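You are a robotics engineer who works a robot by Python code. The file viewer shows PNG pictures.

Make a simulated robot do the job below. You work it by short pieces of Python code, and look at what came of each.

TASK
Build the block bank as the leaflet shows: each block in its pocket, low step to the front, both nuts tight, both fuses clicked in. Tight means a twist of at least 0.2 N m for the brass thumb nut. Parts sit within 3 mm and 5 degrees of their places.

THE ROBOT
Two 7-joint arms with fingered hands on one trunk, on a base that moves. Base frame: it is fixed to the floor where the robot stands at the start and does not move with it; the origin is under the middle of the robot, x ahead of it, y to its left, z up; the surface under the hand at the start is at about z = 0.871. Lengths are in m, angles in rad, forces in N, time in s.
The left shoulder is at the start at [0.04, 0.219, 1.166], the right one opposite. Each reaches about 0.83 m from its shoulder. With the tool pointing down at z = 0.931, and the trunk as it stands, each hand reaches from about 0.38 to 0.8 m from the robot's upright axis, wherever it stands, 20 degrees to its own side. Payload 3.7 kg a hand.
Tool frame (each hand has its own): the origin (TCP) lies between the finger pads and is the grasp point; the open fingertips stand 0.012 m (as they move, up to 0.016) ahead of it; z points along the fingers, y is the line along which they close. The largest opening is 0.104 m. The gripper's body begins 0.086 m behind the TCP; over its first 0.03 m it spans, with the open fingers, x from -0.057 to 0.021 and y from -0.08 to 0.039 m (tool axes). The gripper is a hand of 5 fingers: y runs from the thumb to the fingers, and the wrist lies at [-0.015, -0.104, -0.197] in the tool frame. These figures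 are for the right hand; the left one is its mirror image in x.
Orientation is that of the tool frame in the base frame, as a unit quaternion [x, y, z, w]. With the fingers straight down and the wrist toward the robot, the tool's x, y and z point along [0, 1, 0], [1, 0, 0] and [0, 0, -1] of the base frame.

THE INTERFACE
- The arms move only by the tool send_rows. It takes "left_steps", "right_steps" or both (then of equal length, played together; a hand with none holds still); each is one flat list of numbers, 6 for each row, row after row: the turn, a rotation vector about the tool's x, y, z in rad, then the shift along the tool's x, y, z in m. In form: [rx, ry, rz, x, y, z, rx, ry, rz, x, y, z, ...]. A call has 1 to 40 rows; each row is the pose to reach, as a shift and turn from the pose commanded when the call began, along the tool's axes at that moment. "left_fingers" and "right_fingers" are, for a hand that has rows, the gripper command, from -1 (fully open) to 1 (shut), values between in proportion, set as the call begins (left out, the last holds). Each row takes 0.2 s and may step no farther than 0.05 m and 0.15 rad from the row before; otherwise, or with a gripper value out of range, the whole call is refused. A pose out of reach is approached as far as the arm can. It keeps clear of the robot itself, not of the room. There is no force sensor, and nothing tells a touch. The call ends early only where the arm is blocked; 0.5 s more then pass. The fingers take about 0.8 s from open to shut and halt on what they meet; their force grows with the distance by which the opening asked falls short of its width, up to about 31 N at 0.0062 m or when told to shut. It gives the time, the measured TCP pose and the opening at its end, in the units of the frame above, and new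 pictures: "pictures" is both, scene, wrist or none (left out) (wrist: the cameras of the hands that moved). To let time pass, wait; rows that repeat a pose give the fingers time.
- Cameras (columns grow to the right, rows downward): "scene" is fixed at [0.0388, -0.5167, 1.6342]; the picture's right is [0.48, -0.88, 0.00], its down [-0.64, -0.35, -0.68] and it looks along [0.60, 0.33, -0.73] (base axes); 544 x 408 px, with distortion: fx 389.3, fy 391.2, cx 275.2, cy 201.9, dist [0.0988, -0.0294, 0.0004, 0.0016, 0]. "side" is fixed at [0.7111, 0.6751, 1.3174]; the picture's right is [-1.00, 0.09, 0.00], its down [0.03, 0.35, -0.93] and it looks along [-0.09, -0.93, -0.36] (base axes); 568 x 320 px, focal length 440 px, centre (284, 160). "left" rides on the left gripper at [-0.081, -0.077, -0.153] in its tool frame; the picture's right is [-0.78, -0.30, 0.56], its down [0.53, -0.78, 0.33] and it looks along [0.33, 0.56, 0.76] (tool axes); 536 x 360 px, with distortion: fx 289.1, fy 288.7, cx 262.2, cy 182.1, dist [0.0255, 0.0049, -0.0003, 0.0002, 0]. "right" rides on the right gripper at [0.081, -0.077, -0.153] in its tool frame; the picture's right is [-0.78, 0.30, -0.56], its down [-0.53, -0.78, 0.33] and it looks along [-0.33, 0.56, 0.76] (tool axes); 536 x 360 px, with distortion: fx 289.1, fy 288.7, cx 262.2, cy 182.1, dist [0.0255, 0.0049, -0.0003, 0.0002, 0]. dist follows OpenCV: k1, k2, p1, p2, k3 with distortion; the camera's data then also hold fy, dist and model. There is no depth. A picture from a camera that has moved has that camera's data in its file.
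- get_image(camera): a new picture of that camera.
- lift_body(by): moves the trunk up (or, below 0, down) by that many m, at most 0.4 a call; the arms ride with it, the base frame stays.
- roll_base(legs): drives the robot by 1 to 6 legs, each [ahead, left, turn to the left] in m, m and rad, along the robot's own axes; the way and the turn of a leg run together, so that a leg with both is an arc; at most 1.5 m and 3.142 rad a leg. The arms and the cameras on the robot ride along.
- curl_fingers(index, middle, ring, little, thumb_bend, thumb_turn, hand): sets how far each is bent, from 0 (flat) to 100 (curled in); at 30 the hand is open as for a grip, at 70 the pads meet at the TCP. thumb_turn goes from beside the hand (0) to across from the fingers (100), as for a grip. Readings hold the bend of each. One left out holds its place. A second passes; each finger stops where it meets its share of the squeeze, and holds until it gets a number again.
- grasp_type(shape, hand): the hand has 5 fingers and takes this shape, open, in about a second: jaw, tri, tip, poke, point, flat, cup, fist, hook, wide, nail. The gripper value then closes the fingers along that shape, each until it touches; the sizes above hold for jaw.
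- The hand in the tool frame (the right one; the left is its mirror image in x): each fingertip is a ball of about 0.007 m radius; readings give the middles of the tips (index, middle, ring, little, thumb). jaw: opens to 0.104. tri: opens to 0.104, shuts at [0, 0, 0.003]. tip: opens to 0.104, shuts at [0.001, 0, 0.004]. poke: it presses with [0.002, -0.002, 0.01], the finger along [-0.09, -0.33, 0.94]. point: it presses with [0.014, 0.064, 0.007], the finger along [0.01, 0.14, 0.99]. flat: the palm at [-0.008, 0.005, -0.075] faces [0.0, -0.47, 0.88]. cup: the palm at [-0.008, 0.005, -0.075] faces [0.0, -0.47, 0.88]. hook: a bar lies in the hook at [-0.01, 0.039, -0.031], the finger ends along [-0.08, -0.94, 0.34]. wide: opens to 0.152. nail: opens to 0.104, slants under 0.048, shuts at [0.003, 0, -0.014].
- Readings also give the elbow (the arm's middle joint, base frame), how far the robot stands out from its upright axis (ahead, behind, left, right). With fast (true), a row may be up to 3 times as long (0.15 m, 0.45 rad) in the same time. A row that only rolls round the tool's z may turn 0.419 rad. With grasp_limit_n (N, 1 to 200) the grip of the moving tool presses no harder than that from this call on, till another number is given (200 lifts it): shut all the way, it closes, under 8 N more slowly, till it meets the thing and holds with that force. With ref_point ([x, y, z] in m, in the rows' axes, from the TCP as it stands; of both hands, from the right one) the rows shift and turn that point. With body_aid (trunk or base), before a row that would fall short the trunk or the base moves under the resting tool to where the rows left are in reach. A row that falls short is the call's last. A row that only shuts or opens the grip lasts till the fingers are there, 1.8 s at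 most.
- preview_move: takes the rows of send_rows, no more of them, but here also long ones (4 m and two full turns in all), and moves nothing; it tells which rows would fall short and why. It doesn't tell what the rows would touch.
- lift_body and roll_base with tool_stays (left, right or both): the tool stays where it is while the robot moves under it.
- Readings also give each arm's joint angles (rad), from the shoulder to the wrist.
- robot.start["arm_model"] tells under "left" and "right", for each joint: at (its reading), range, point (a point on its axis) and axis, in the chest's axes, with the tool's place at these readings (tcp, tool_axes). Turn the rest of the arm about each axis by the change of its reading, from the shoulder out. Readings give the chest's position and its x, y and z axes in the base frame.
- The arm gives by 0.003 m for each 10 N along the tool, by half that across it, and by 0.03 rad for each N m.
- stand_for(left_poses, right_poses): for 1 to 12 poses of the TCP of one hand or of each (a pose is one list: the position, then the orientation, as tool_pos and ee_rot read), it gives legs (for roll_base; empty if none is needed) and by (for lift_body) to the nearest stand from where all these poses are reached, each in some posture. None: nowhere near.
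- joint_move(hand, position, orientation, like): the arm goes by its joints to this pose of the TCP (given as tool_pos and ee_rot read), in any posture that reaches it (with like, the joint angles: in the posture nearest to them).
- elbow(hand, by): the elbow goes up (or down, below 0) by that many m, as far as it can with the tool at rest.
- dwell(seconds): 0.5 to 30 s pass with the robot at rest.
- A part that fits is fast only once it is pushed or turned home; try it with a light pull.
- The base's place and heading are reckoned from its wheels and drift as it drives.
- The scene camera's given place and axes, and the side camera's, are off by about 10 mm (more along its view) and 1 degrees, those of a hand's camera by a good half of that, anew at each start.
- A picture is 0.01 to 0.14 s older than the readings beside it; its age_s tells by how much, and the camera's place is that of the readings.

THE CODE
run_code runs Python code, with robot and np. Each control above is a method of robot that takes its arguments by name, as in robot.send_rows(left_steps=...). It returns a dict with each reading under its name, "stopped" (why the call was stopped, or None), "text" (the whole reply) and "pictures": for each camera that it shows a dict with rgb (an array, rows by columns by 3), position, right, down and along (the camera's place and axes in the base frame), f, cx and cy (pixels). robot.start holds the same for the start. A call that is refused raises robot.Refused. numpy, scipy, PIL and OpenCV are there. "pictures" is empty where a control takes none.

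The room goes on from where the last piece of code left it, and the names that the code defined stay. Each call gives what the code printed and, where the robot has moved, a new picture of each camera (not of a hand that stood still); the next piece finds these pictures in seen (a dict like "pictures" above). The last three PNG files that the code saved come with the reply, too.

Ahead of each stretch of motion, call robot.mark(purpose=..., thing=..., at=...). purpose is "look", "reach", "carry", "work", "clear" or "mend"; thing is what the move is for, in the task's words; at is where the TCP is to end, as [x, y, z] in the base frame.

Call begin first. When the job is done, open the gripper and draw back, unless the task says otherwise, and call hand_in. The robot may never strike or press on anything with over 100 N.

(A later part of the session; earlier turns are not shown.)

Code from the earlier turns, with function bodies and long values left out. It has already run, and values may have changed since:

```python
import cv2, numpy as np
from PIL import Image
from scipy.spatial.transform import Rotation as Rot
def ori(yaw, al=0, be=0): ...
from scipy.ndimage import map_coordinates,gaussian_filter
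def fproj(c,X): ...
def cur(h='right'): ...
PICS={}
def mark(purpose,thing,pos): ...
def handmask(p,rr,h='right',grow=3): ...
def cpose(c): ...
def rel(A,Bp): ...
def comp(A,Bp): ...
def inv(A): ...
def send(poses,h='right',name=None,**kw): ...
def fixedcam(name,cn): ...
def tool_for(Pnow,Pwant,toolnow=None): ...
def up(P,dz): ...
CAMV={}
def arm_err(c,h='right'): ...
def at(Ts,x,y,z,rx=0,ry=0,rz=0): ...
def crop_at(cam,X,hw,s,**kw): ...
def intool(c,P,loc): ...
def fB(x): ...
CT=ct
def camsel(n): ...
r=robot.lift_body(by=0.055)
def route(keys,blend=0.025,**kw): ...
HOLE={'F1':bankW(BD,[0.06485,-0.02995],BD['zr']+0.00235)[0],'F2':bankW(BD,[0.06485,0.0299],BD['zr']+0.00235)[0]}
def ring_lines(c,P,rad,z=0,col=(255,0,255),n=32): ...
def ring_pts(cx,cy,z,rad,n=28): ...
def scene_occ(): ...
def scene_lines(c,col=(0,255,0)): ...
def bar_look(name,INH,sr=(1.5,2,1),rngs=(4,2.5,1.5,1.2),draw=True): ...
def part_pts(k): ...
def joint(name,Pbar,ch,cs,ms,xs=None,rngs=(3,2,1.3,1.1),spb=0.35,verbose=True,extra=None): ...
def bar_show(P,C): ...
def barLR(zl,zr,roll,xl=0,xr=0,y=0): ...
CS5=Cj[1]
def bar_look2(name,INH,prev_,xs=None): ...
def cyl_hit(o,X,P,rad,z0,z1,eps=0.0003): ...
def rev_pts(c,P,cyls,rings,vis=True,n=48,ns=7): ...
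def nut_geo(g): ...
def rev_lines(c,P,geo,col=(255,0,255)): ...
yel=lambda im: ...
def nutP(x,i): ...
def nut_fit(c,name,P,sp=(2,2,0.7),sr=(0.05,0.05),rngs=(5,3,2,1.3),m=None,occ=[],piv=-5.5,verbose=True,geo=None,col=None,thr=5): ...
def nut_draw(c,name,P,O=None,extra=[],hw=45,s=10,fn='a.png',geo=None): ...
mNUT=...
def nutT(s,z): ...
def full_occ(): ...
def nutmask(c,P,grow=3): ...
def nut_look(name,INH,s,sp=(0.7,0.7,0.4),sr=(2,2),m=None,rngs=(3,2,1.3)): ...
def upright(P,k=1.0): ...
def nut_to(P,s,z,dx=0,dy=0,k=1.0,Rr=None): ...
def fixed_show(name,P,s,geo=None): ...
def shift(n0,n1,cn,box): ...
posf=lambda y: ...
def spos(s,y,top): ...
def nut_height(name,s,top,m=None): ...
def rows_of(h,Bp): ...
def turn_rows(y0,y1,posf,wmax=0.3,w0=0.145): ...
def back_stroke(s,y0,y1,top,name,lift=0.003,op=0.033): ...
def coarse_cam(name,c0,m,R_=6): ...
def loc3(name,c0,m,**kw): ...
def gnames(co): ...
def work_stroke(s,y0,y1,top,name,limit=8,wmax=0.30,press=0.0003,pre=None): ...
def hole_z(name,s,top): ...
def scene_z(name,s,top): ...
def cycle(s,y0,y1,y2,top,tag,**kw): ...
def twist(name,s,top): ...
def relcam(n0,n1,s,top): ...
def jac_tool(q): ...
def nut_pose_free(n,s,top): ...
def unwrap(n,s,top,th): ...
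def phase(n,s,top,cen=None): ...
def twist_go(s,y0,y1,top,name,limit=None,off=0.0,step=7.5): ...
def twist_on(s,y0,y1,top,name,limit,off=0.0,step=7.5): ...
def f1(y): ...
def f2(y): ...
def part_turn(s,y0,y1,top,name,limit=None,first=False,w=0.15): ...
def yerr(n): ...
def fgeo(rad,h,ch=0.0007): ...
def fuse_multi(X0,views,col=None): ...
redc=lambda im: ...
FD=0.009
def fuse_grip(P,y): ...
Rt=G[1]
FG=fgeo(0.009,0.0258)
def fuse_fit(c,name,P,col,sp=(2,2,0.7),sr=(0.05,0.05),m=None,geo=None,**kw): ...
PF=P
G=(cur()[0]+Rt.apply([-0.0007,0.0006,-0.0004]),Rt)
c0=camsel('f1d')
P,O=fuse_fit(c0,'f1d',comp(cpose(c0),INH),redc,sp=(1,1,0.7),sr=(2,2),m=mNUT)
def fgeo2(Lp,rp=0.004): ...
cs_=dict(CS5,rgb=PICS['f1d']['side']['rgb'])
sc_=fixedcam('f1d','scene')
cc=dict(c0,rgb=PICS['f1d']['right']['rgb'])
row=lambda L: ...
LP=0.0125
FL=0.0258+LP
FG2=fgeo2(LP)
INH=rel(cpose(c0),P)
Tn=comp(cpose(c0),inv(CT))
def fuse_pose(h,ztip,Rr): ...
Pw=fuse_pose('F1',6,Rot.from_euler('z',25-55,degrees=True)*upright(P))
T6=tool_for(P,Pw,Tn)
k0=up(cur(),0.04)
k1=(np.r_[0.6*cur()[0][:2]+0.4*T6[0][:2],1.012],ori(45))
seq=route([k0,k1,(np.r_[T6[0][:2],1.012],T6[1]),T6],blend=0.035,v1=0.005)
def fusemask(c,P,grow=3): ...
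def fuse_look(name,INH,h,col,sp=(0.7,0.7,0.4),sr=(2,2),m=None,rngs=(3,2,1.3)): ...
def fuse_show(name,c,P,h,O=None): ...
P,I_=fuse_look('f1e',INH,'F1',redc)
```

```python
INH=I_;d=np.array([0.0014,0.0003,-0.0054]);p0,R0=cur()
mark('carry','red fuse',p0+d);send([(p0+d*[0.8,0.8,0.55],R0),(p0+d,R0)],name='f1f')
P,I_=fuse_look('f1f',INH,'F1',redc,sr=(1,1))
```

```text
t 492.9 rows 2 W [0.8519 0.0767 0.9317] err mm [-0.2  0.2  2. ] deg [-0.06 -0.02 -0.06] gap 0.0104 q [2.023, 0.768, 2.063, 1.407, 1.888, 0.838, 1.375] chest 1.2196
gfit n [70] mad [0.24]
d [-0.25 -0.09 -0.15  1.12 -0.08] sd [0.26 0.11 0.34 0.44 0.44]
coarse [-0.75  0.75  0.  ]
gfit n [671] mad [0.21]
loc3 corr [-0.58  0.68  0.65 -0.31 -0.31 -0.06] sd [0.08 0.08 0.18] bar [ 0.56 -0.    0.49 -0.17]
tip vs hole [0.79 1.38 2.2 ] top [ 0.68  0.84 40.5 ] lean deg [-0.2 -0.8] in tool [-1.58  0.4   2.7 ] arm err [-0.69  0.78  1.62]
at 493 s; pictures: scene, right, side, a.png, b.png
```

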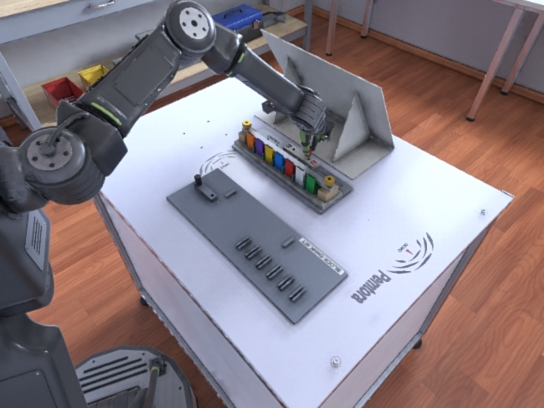

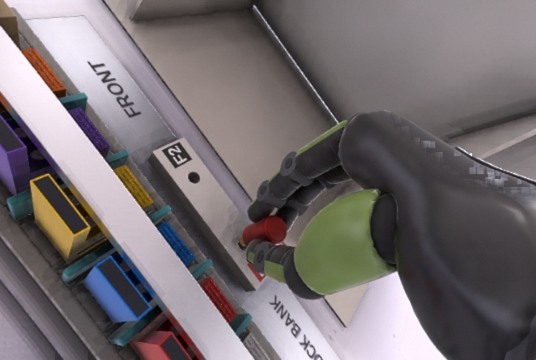

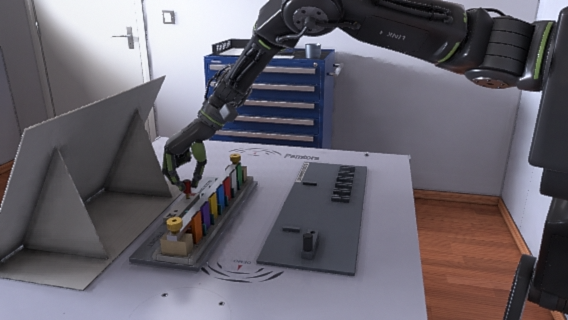

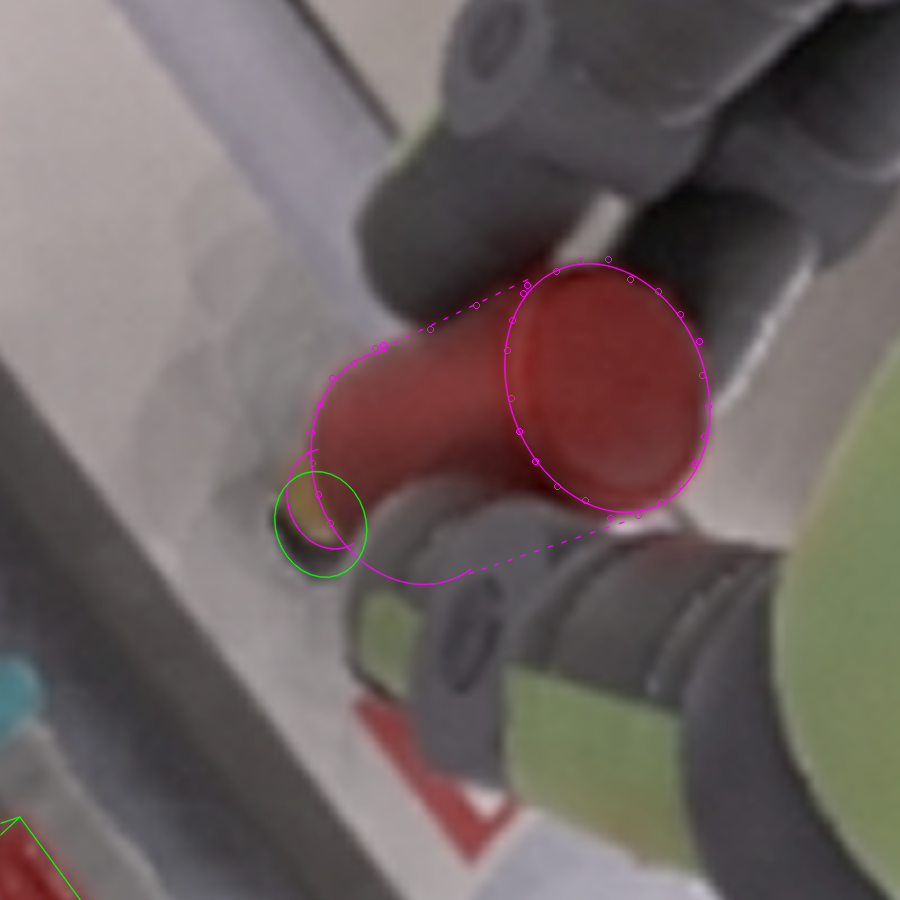

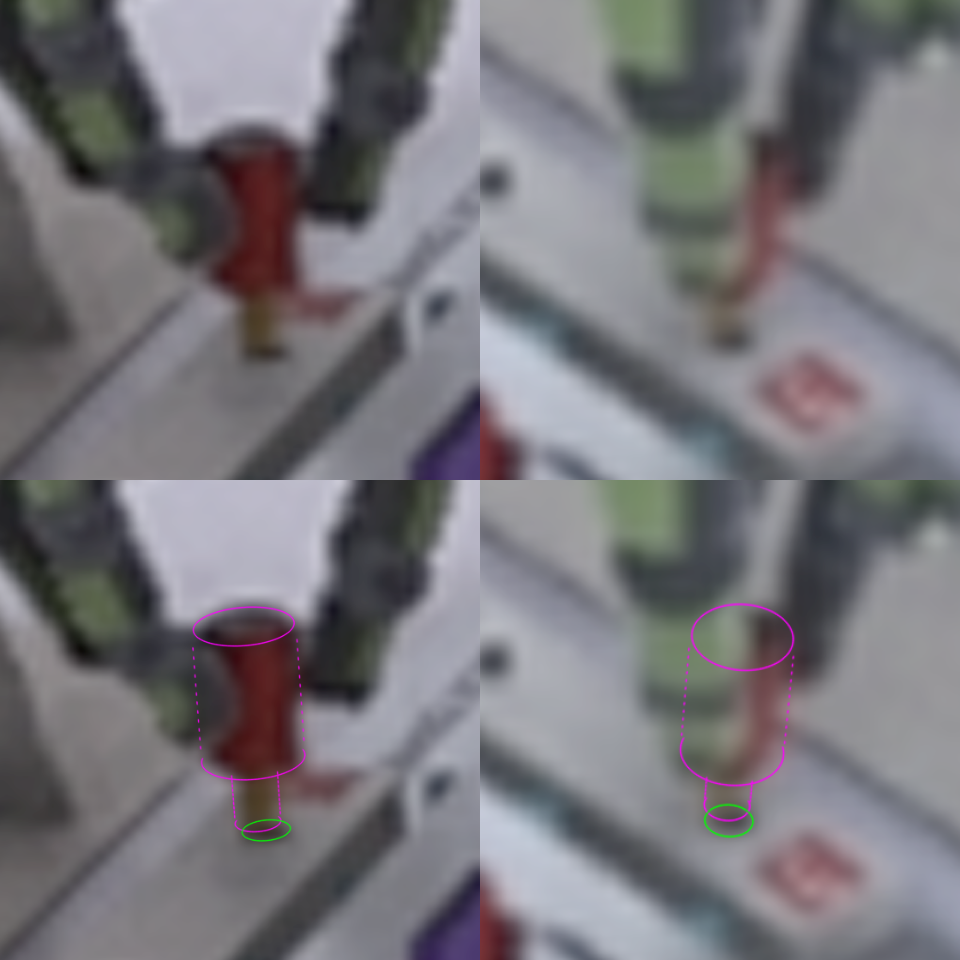

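```python
INH=I_;p0,R0=cur();d=np.array([-0.0006,-0.0011,0])
mark('carry','red fuse',p0+d+[0,0,-0.0065]);send([(p0+d+[0,0,z],R0) for z in(-0.0008,-0.002,-0.004,-0.0065)],name='f1g')
P,I_=fuse_look('f1g',INH,'F1',redc,sr=(1.5,1.5))
```

```text
t 494.1 rows 4 W [0.8509 0.0742 0.9251] err mm [-0.6 -1.2  1.9] deg [ 0.   -0.18 -0.06] gap 0.0104 q [2.005, 0.784, 2.082, 1.393, 1.897, 0.831, 1.363] chest 1.2201
gfit n [70] mad [0.26]
d [ 0.28 -0.02  0.12 -0.79 -0.25] sd [0.27 0.11 0.34 0.48 0.5 ]
coarse [0.   0.75 0.  ]
gfit n [650] mad [0.19]
loc3 corr [ 0.21  0.54  1.02 -0.27 -0.27 -0.03] sd [0.08 0.08 0.18] bar [ 0.49 -0.    0.58 -0.15]
tip vs hole [ 0.92 -1.1  -3.86] top [ 0.92 -1.13 34.44] lean deg [-0.  -0.1] in tool [-1.82  0.54  2.58] arm err [-0.11 -0.06  1.95]
at 494 s; pictures: scene, right, side, a.png, b.png
```

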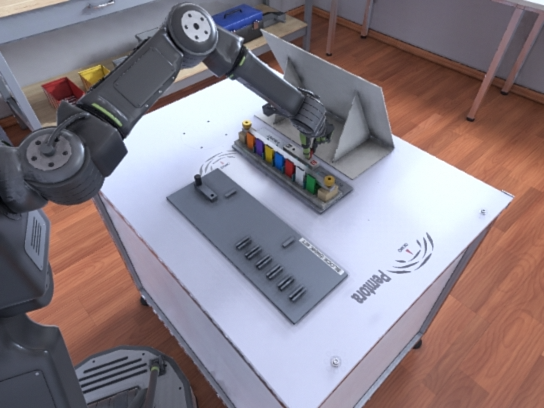

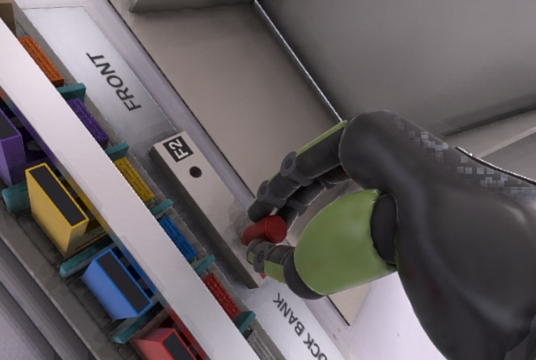

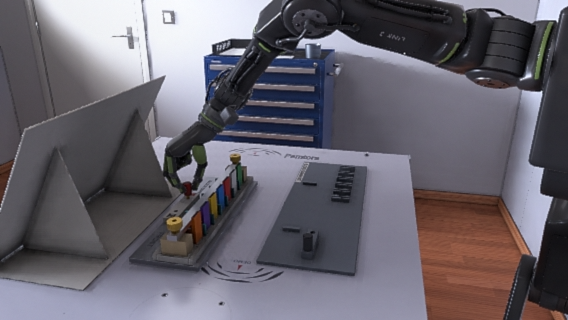

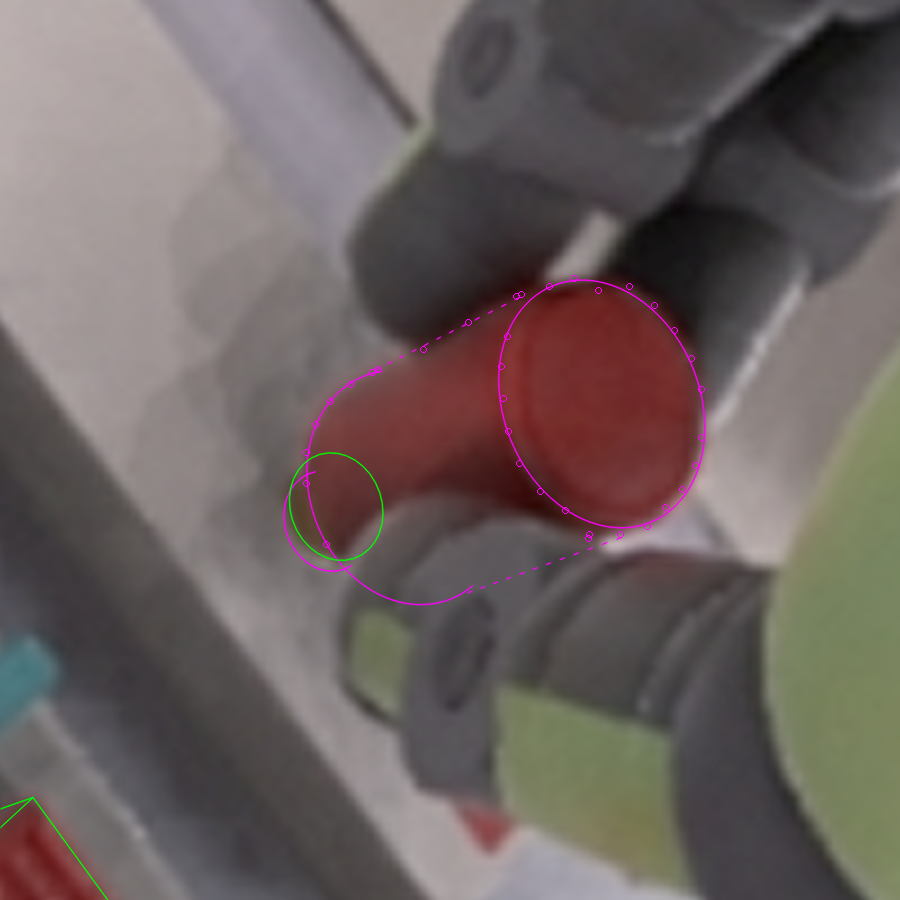

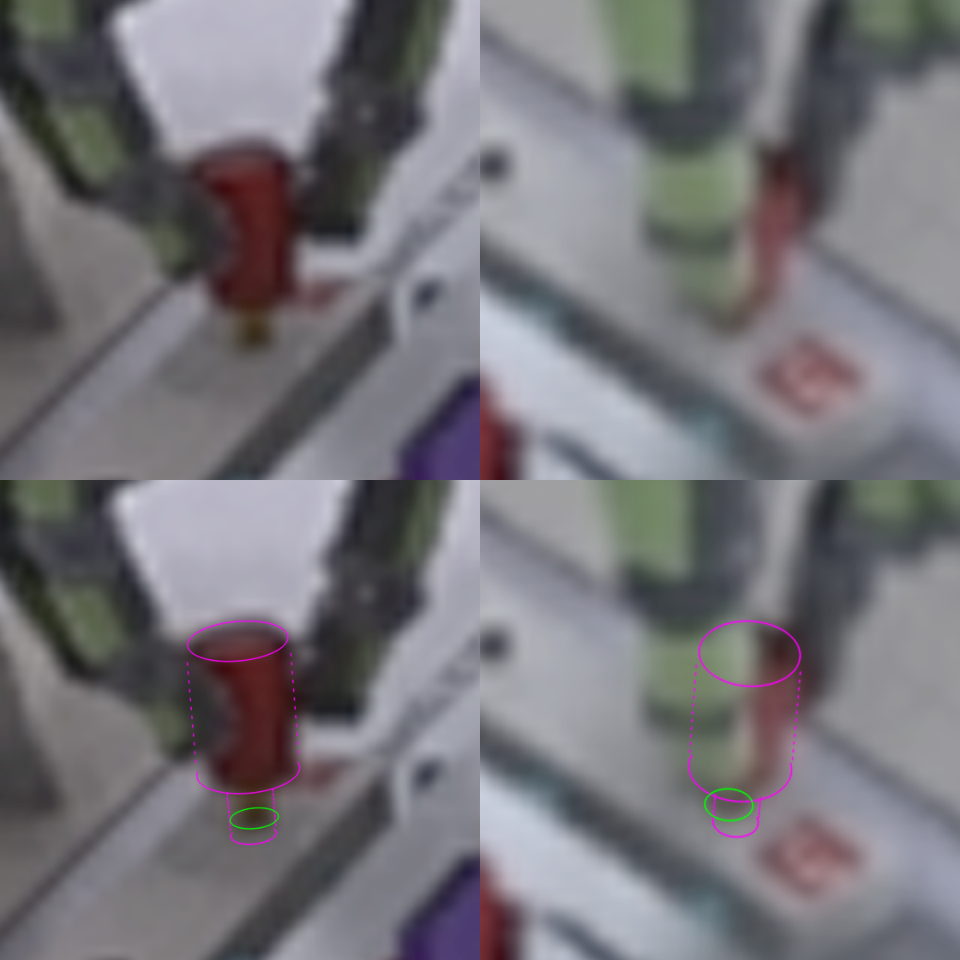

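```python
INH=I_;p0,R0=cur();d=np.array([-0.0003,0.0005,0])
mark('work','red fuse',p0+d+[0,0,-0.0095]);send([(p0+d+[0,0,z],R0) for z in(-0.002,-0.0045,-0.007,-0.0085,-0.0095)],name='f1h')
P,I_=fuse_look('f1h',INH,'F1',redc,sr=(1.5,1.5),sp=(0.7,0.7,1.0));print(r['right_fingertips'])
```

```text
t 495.5 rows 5 W [0.8505 0.0765 0.9182] err mm [-0.7  0.6  4.5] deg [-0.05 -0.28  0.1 ] gap 0.011 q [1.988, 0.794, 2.107, 1.382, 1.909, 0.82, 1.351] chest 1.2186
gfit n [66] mad [0.27]
d [ 0.18  0.48  0.52  0.05 -2.03] sd [0.42 0.14 0.56 0.51 0.52]
coarse [0. 0. 0.]
gfit n [633] mad [0.2]
loc3 corr [-0.1   0.24  2.62 -0.28 -0.35 -0.07] sd [0.07 0.08 0.17] bar [ 0.48 -0.    0.6  -0.15]
tip vs hole [ 1.63 -0.18 -9.9 ] top [ 0.35  0.45 28.37] lean deg [-1.9  0.9] in tool [-1.68  1.04  2.07] arm err [-0.47  0.55  4.86]
[[0.0092, 0.0088, 0.0041], [-0.0091, 0.011, 0.0037], [-0.0252, -0.0042, -0.065], [-0.0369, -0.0049, -0.0704], [0.0, -0.015, 0.0024]]
at 495 s; pictures: scene, right, side, a.png, b.png
```

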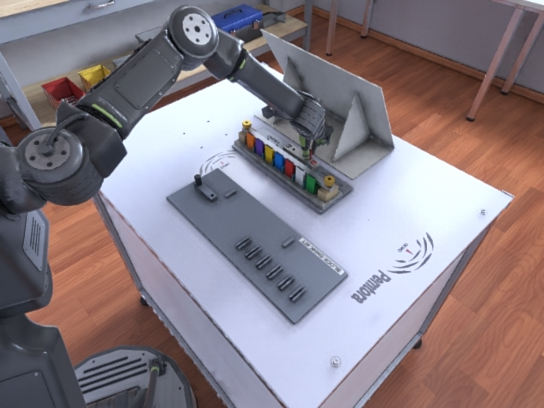

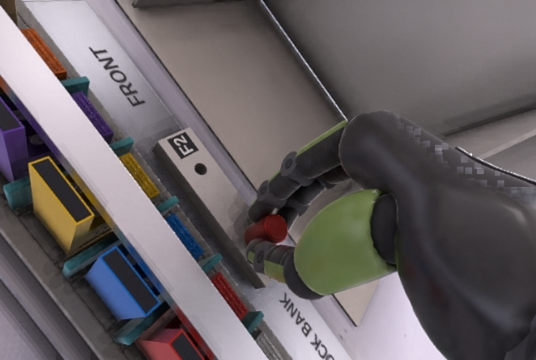

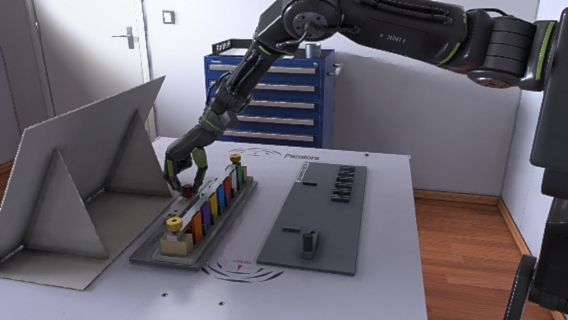

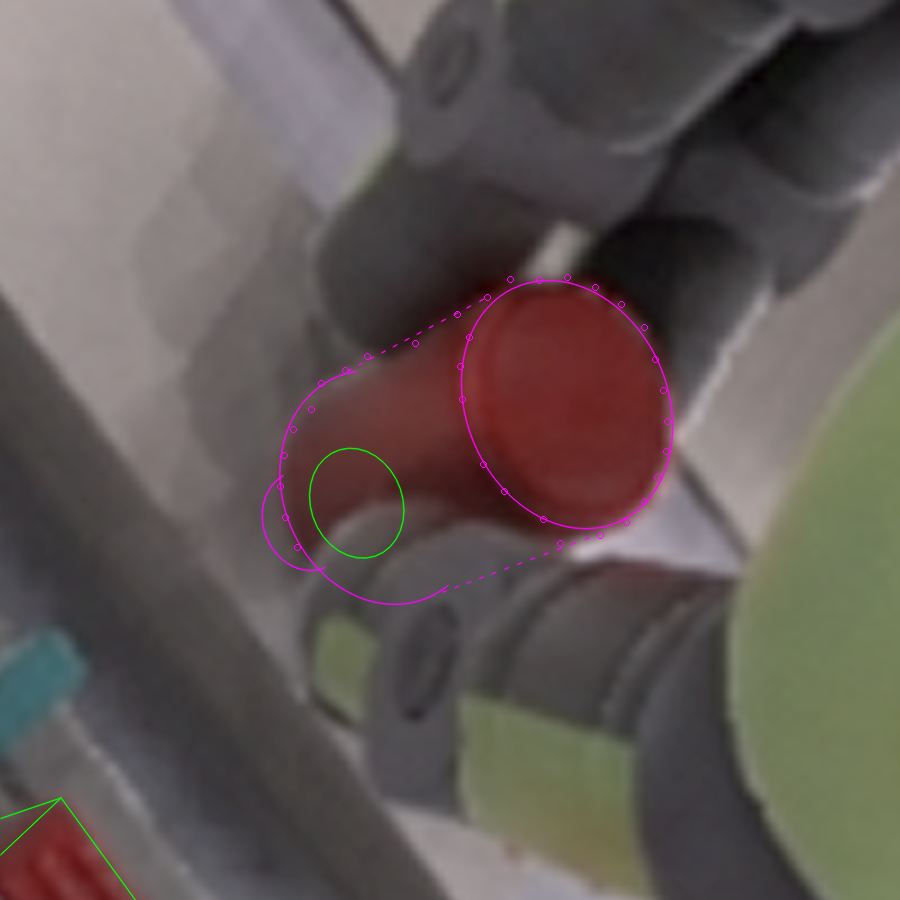

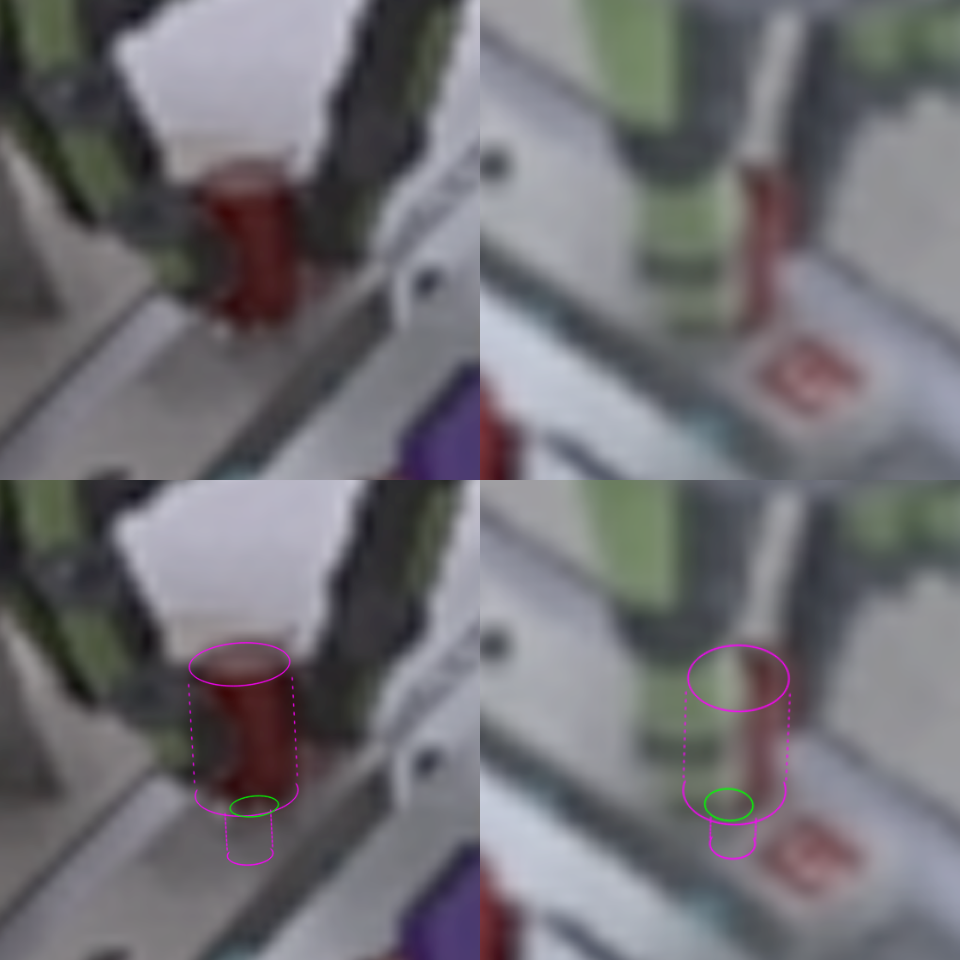

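```python
INH=I_;p0,R0=cur()
mark('work','red fuse',p0+[0,0,-0.004]);send([(p0+[0,0,z],R0) for z in(0,-0.0013,-0.0027,-0.004)],fing=1,limit=16,name='f1i')
P,I_=fuse_look('f1i',INH,'F1',redc,sr=(1.5,1.5),sp=(0.7,0.7,1.0));print(r['right_fingertips'])
```

```text
t 496.4 rows 4 W [0.8508 0.0762 0.9157] err mm [-0.4  0.3  6. ] deg [-0.24 -0.45  0.09] gap 0.0106 q [1.981, 0.798, 2.117, 1.377, 1.916, 0.815, 1.344] chest 1.2198
gfit n [68] mad [0.29]
d [ 0.29 -0.04  0.39 -0.91  1.26] sd [0.4  0.14 0.57 0.5  0.54]
coarse [0.   0.75 2.  ]
gfit n [619] mad [0.19]
loc3 corr [ 0.13  0.68  3.   -0.33 -0.26 -0.1 ] sd [0.07 0.08 0.16] bar [ 0.43 -0.    0.57 -0.14]
tip vs hole [  1.44  -0.23 -12.38] top [ 1.2   0.61 25.91] lean deg [-0.4  1.3] in tool [-1.92  1.18  1.67] arm err [-0.09  0.83  5.98]
[[0.0073, 0.009, 0.0042], [-0.0091, 0.011, 0.0037], [-0.0252, -0.0042, -0.065], [-0.0369, -0.0049, -0.0704], [-0.0007, -0.0142, 0.0022]]
at 496 s; pictures: scene, side, a.png, b.png
```

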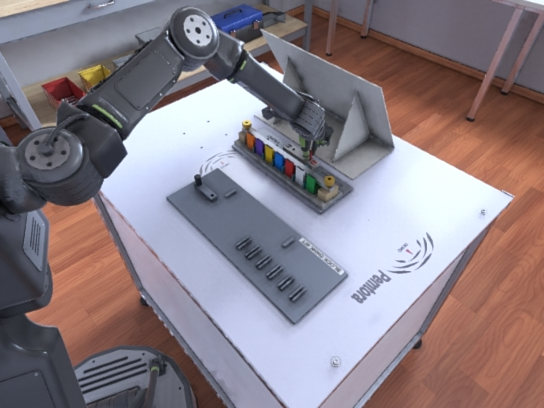

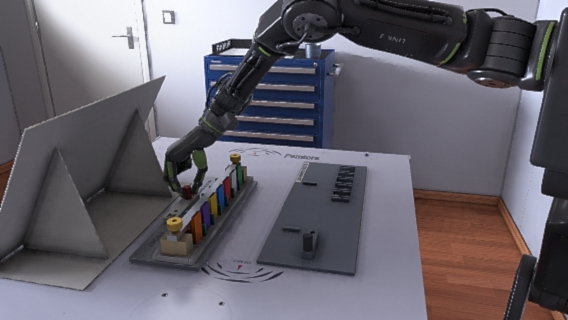

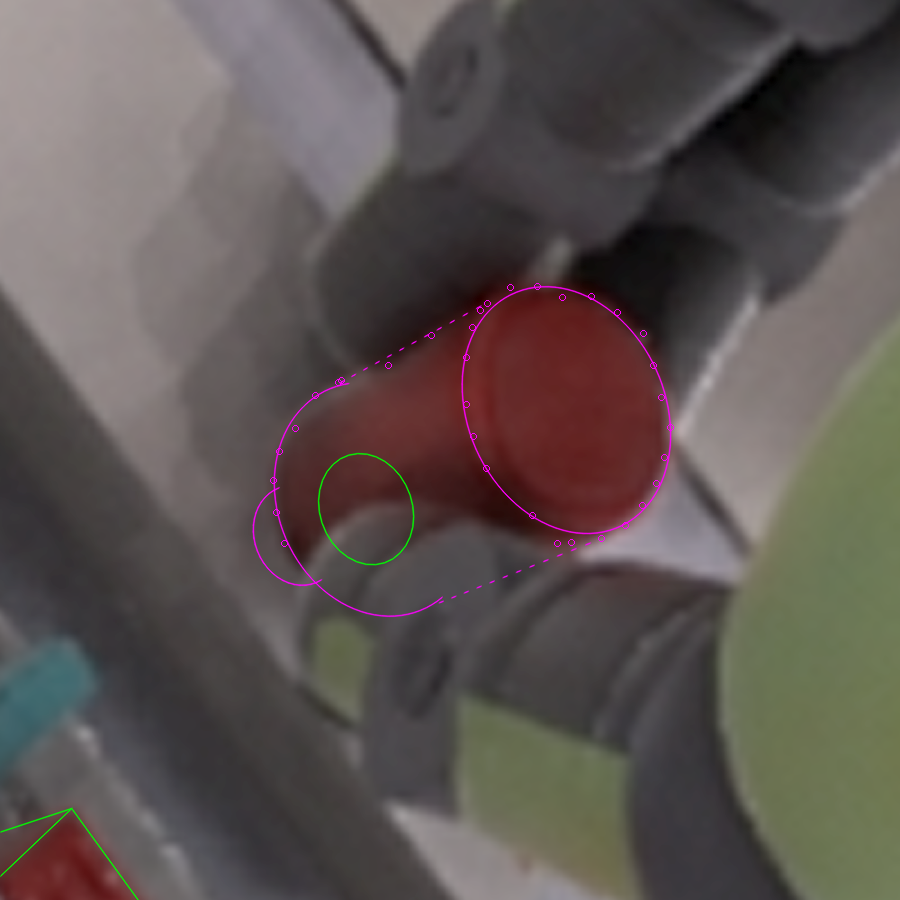

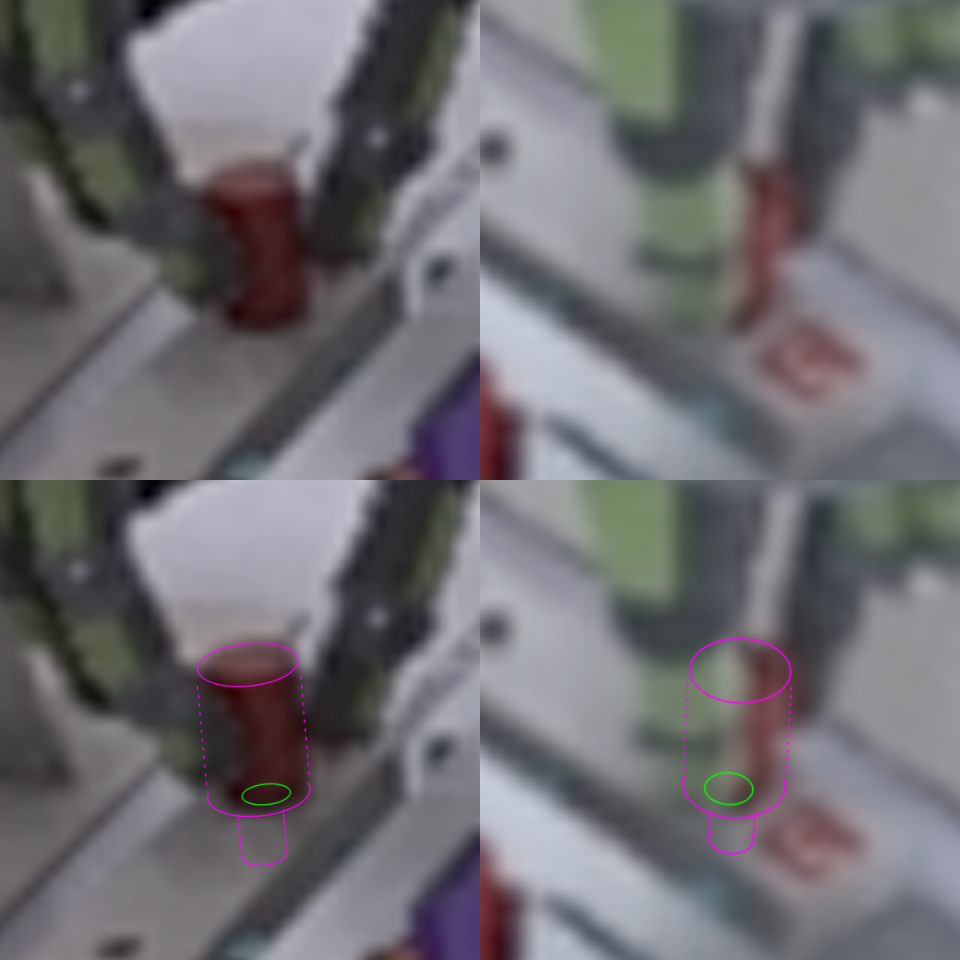

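```python
INH=I_;p0,R0=cur()
mark('work','red fuse',p0+[0,0,-0.0025]);send([(p0+[0,0,z],R0) for z in(-0.0013,-0.0025)],name='f1j')
P,I_=fuse_look('f1j',INH,'F1',redc,sr=(1.5,1.5),sp=(0.7,0.7,1.0));print(r['right_fingertips'])
def side_top(n,h,col=None,cam='side'):
    c=dict(CS5,rgb=PICS[n]['side']['rgb']) if cam=='side' else fixedcam(n,'scene');zs=np.arange(0.018,0.045,0.0002)
    im=c['rgb'].astype(float);g=im.mean(2) if col is None else col(im)
    v=np.mean([map_coordinates(g,fproj(c,HOLE[h]+np.c_[0*zs+da,0*zs-0.009,zs])[:,::-1].T,order=3) for da in(-0.002,0,0.002)],0);dv=np.abs(np.gradient(gaussian_filter(v,2)));i=dv.argmax();w=dv[max(i-10,0):i+11]**2
    return round(float((w*zs[max(i-10,0):i+11]).sum()/w.sum()*1000),2)
print([(n,side_top(n,'F1')) for n in('f1f','f1g','f1h','f1i','f1j')])
```

```text
t 497.1 rows 2 W [0.851  0.0762 0.9155] err mm [-0.2  0.3  8.3] deg [-0.24 -0.45  0.09] gap 0.0105 q [1.977, 0.801, 2.119, 1.372, 1.915, 0.813, 1.347] chest 1.2195
gfit n [69] mad [0.18]
d [ 0.02 -0.23  0.28  0.04  0.42] sd [0.41 0.14 0.55 0.49 0.5 ]
coarse [0.   0.75 2.  ]
gfit n [623] mad [0.19]
loc3 corr [ 0.15  0.65  3.98 -0.28 -0.37 -0.05] sd [0.07 0.08 0.16] bar [ 0.45 -0.    0.56 -0.14]
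tip vs hole [  1.33  -0.27 -12.48] top [ 1.25  0.37 25.82] lean deg [-0.1  1. ] in tool [-2.05  1.01  1.38] arm err [0.02 0.83 8.11]
[[0.008, 0.0085, 0.0037], [-0.0096, 0.0092, 0.0029], [-0.0252, -0.0042, -0.065], [-0.0369, -0.0049, -0.0704], [-0.0007, -0.0142, 0.0022]]
[('f1f', 40.29), ('f1g', 35.37), ('f1h', 29.42), ('f1i', 26.78), ('f1j', 26.76)]
at 497 s; pictures: scene, side, a.png, b.png
```

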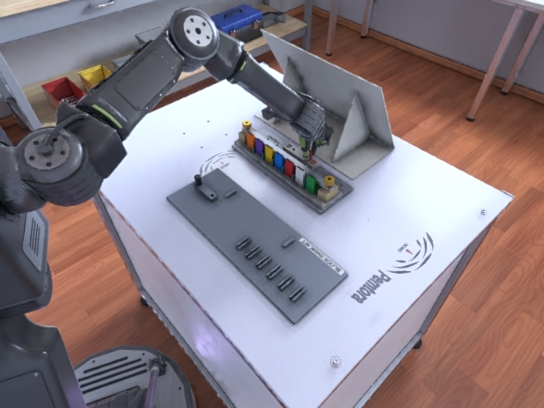

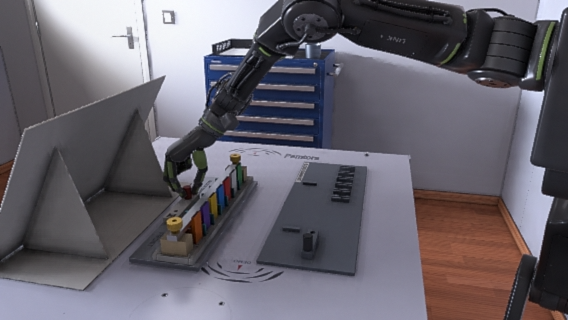

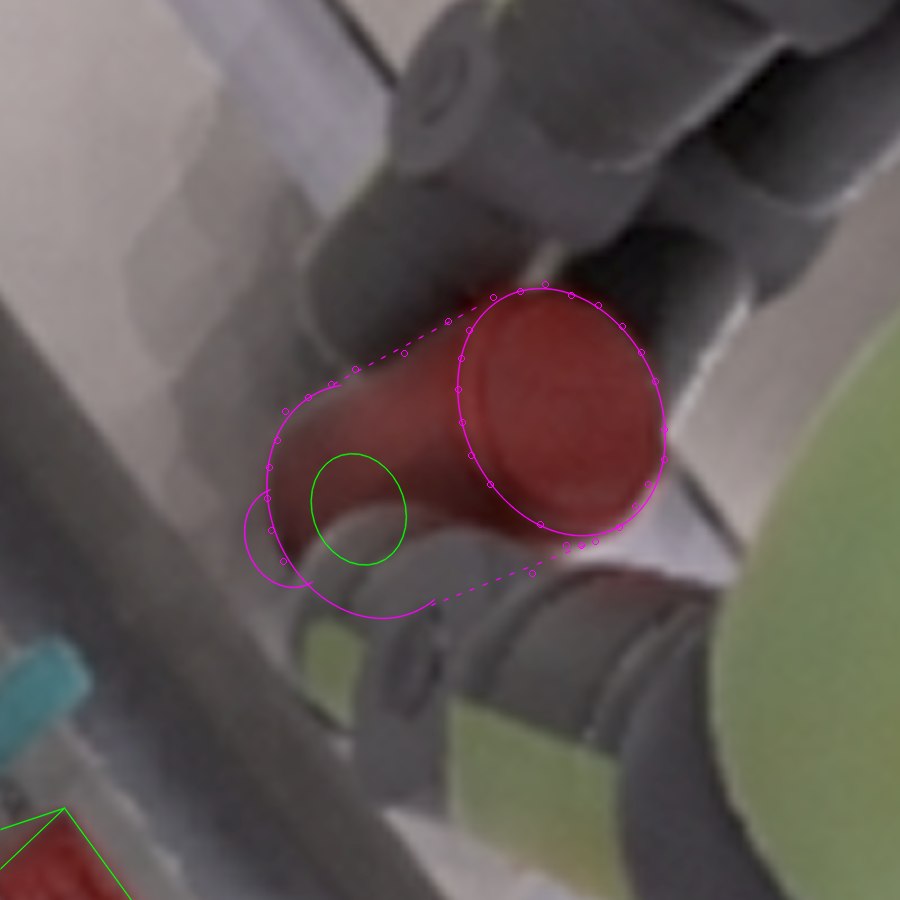

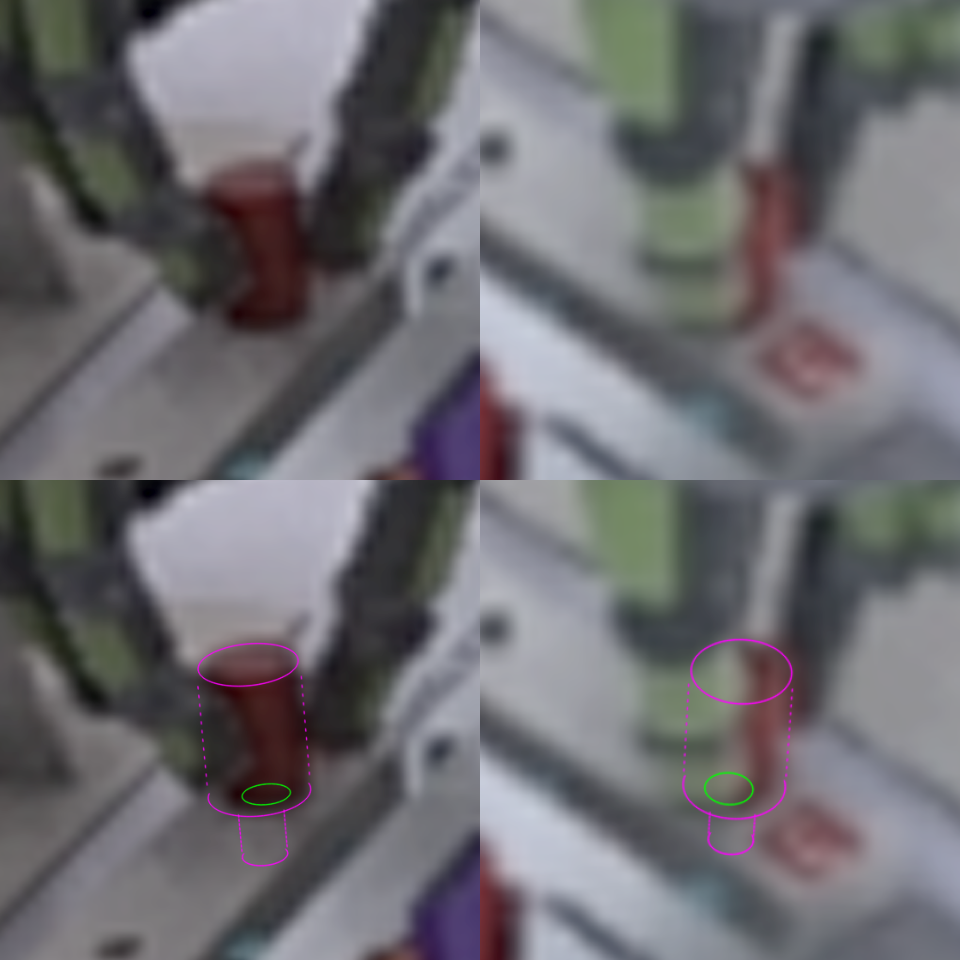

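```python
INH=I_;p0,R0=cur()
mark('work','red fuse',p0+[0,0,0.008]);send([(p0+[0,0,z],R0) for z in(0.003,0.006,0.008)],name='f1k')
P,I_=fuse_look('f1k',INH,'F1',redc,sr=(1.5,1.5),sp=(0.7,0.7,1.0));print(r['right_fingertips'],side_top('f1k','F1'))
```

```text
t 497.9 rows 3 W [0.8508 0.0751 0.9173] err mm [-0.4 -0.8  2.1] deg [ 0.   -0.18  0.1 ] gap 0.0096 q [1.988, 0.796, 2.107, 1.384, 1.911, 0.822, 1.346] chest 1.2198
gfit n [71] mad [0.22]
d [-0.31  0.18 -0.38  0.59 -0.16] sd [0.41 0.15 0.56 0.5  0.47]
coarse [ 0.    0.75 -2.  ]
gfit n [632] mad [0.2]
loc3 corr [ 0.09  0.74 -0.02 -0.34 -0.3  -0.01] sd [0.07 0.08 0.16] bar [ 0.4   0.    0.62 -0.14]
tip vs hole [  1.14  -0.2  -11.96] top [ 0.9   0.11 26.33] lean deg [-0.4  0.5] in tool [-1.71  0.97  1.76] arm err [-0.12  0.35  1.01]
[[0.0082, 0.0087, 0.004], [-0.0103, 0.0114, 0.0029], [-0.0252, -0.0042, -0.065], [-0.0369, -0.0049, -0.0704], [-0.0007, -0.0142, 0.0022]] 26.84
at 498 s; pictures: scene, side, a.png, b.png
```

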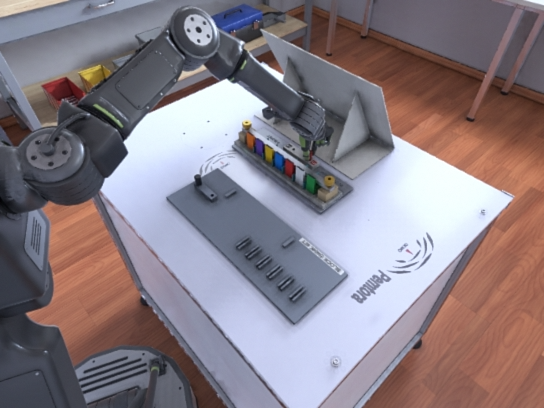

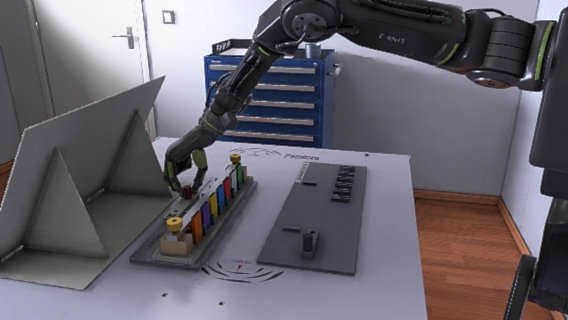

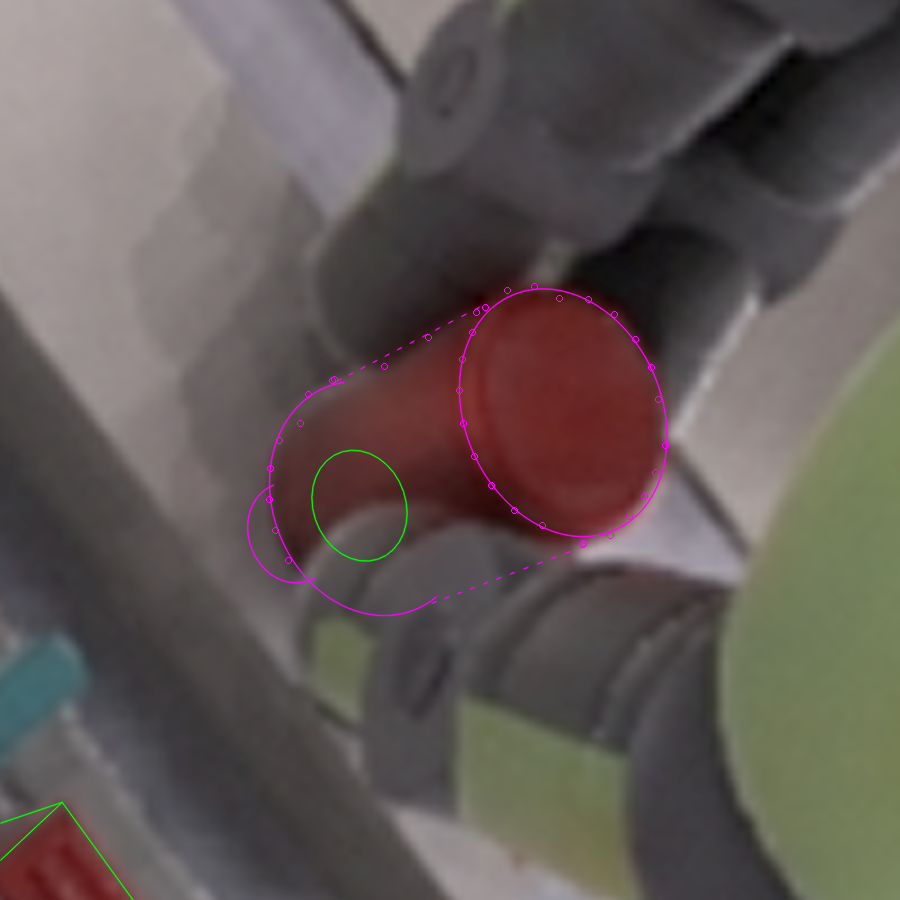

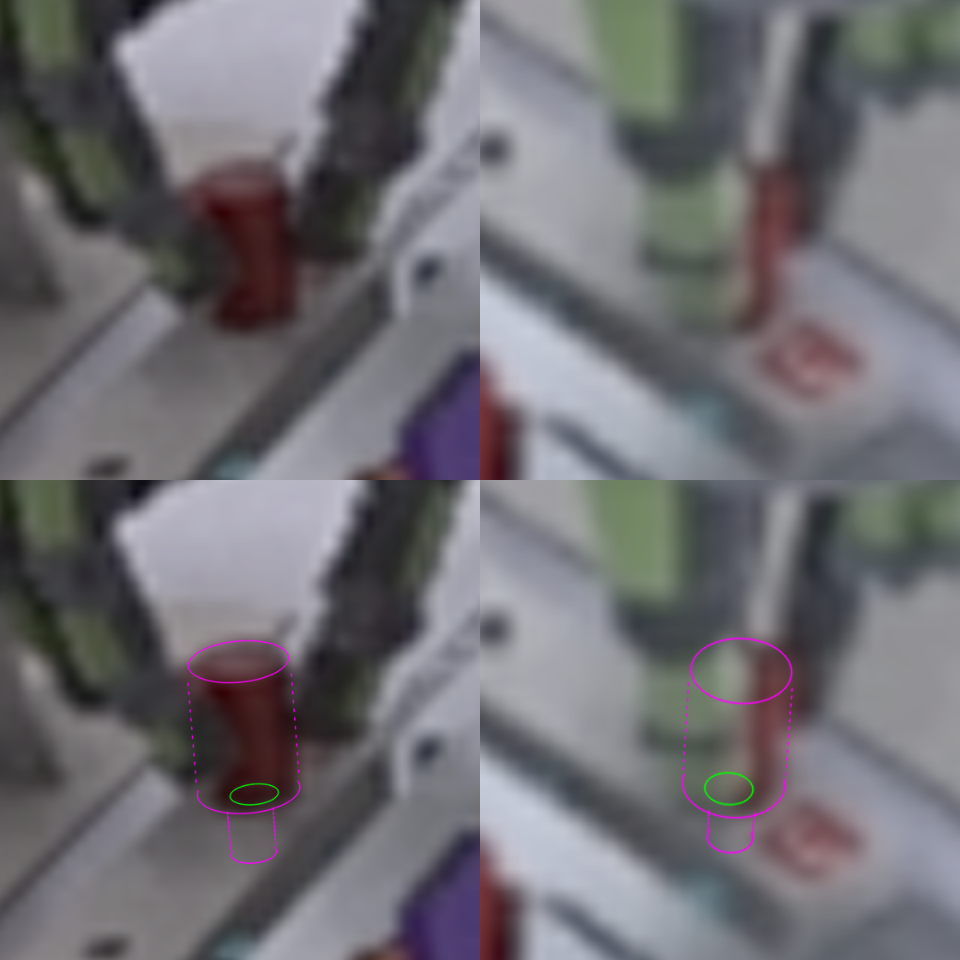

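```python
INH=I_;p0,R0=cur()
mark('work','red fuse',p0+[0,0,0.0013]);send([(p0+[0,0,0.0013],R0)],name='f1l')
P,I_=fuse_look('f1l',INH,'F1',redc,sr=(1.5,1.5),sp=(0.7,0.7,1.0));print(r['right_fingertips'],side_top('f1l','F1'))
```

```text
t 498.3 rows 1 W [0.8509 0.0748 0.9176] err mm [-0.3 -1.1  1.1] deg [ 0.   -0.18  0.1 ] gap 0.0101 q [1.99, 0.796, 2.105, 1.386, 1.911, 0.824, 1.347] chest 1.2198
gfit n [66] mad [0.29]
d [-0.34  0.07 -0.07  0.2   0.11] sd [0.41 0.14 0.56 0.5  0.54]
coarse [ 0.    0.75 -2.  ]
gfit n [631] mad [0.21]
loc3 corr [ 0.18  0.55 -0.55 -0.23 -0.21 -0.04] sd [0.07 0.08 0.16] bar [ 0.38 -0.    0.62 -0.16]
tip vs hole [  0.96  -0.13 -11.78] top [ 0.78 -0.05 26.52] lean deg [-0.3  0.1] in tool [-1.39  0.83  1.84] arm err [ 0.02  0.01 -0.02]
[[0.0082, 0.0087, 0.004], [-0.0093, 0.0112, 0.0043], [-0.0252, -0.0042, -0.065], [-0.0369, -0.0049, -0.0704], [-0.0007, -0.0142, 0.0022]] 26.92
at 498 s; pictures: scene, side, a.png, b.png
```

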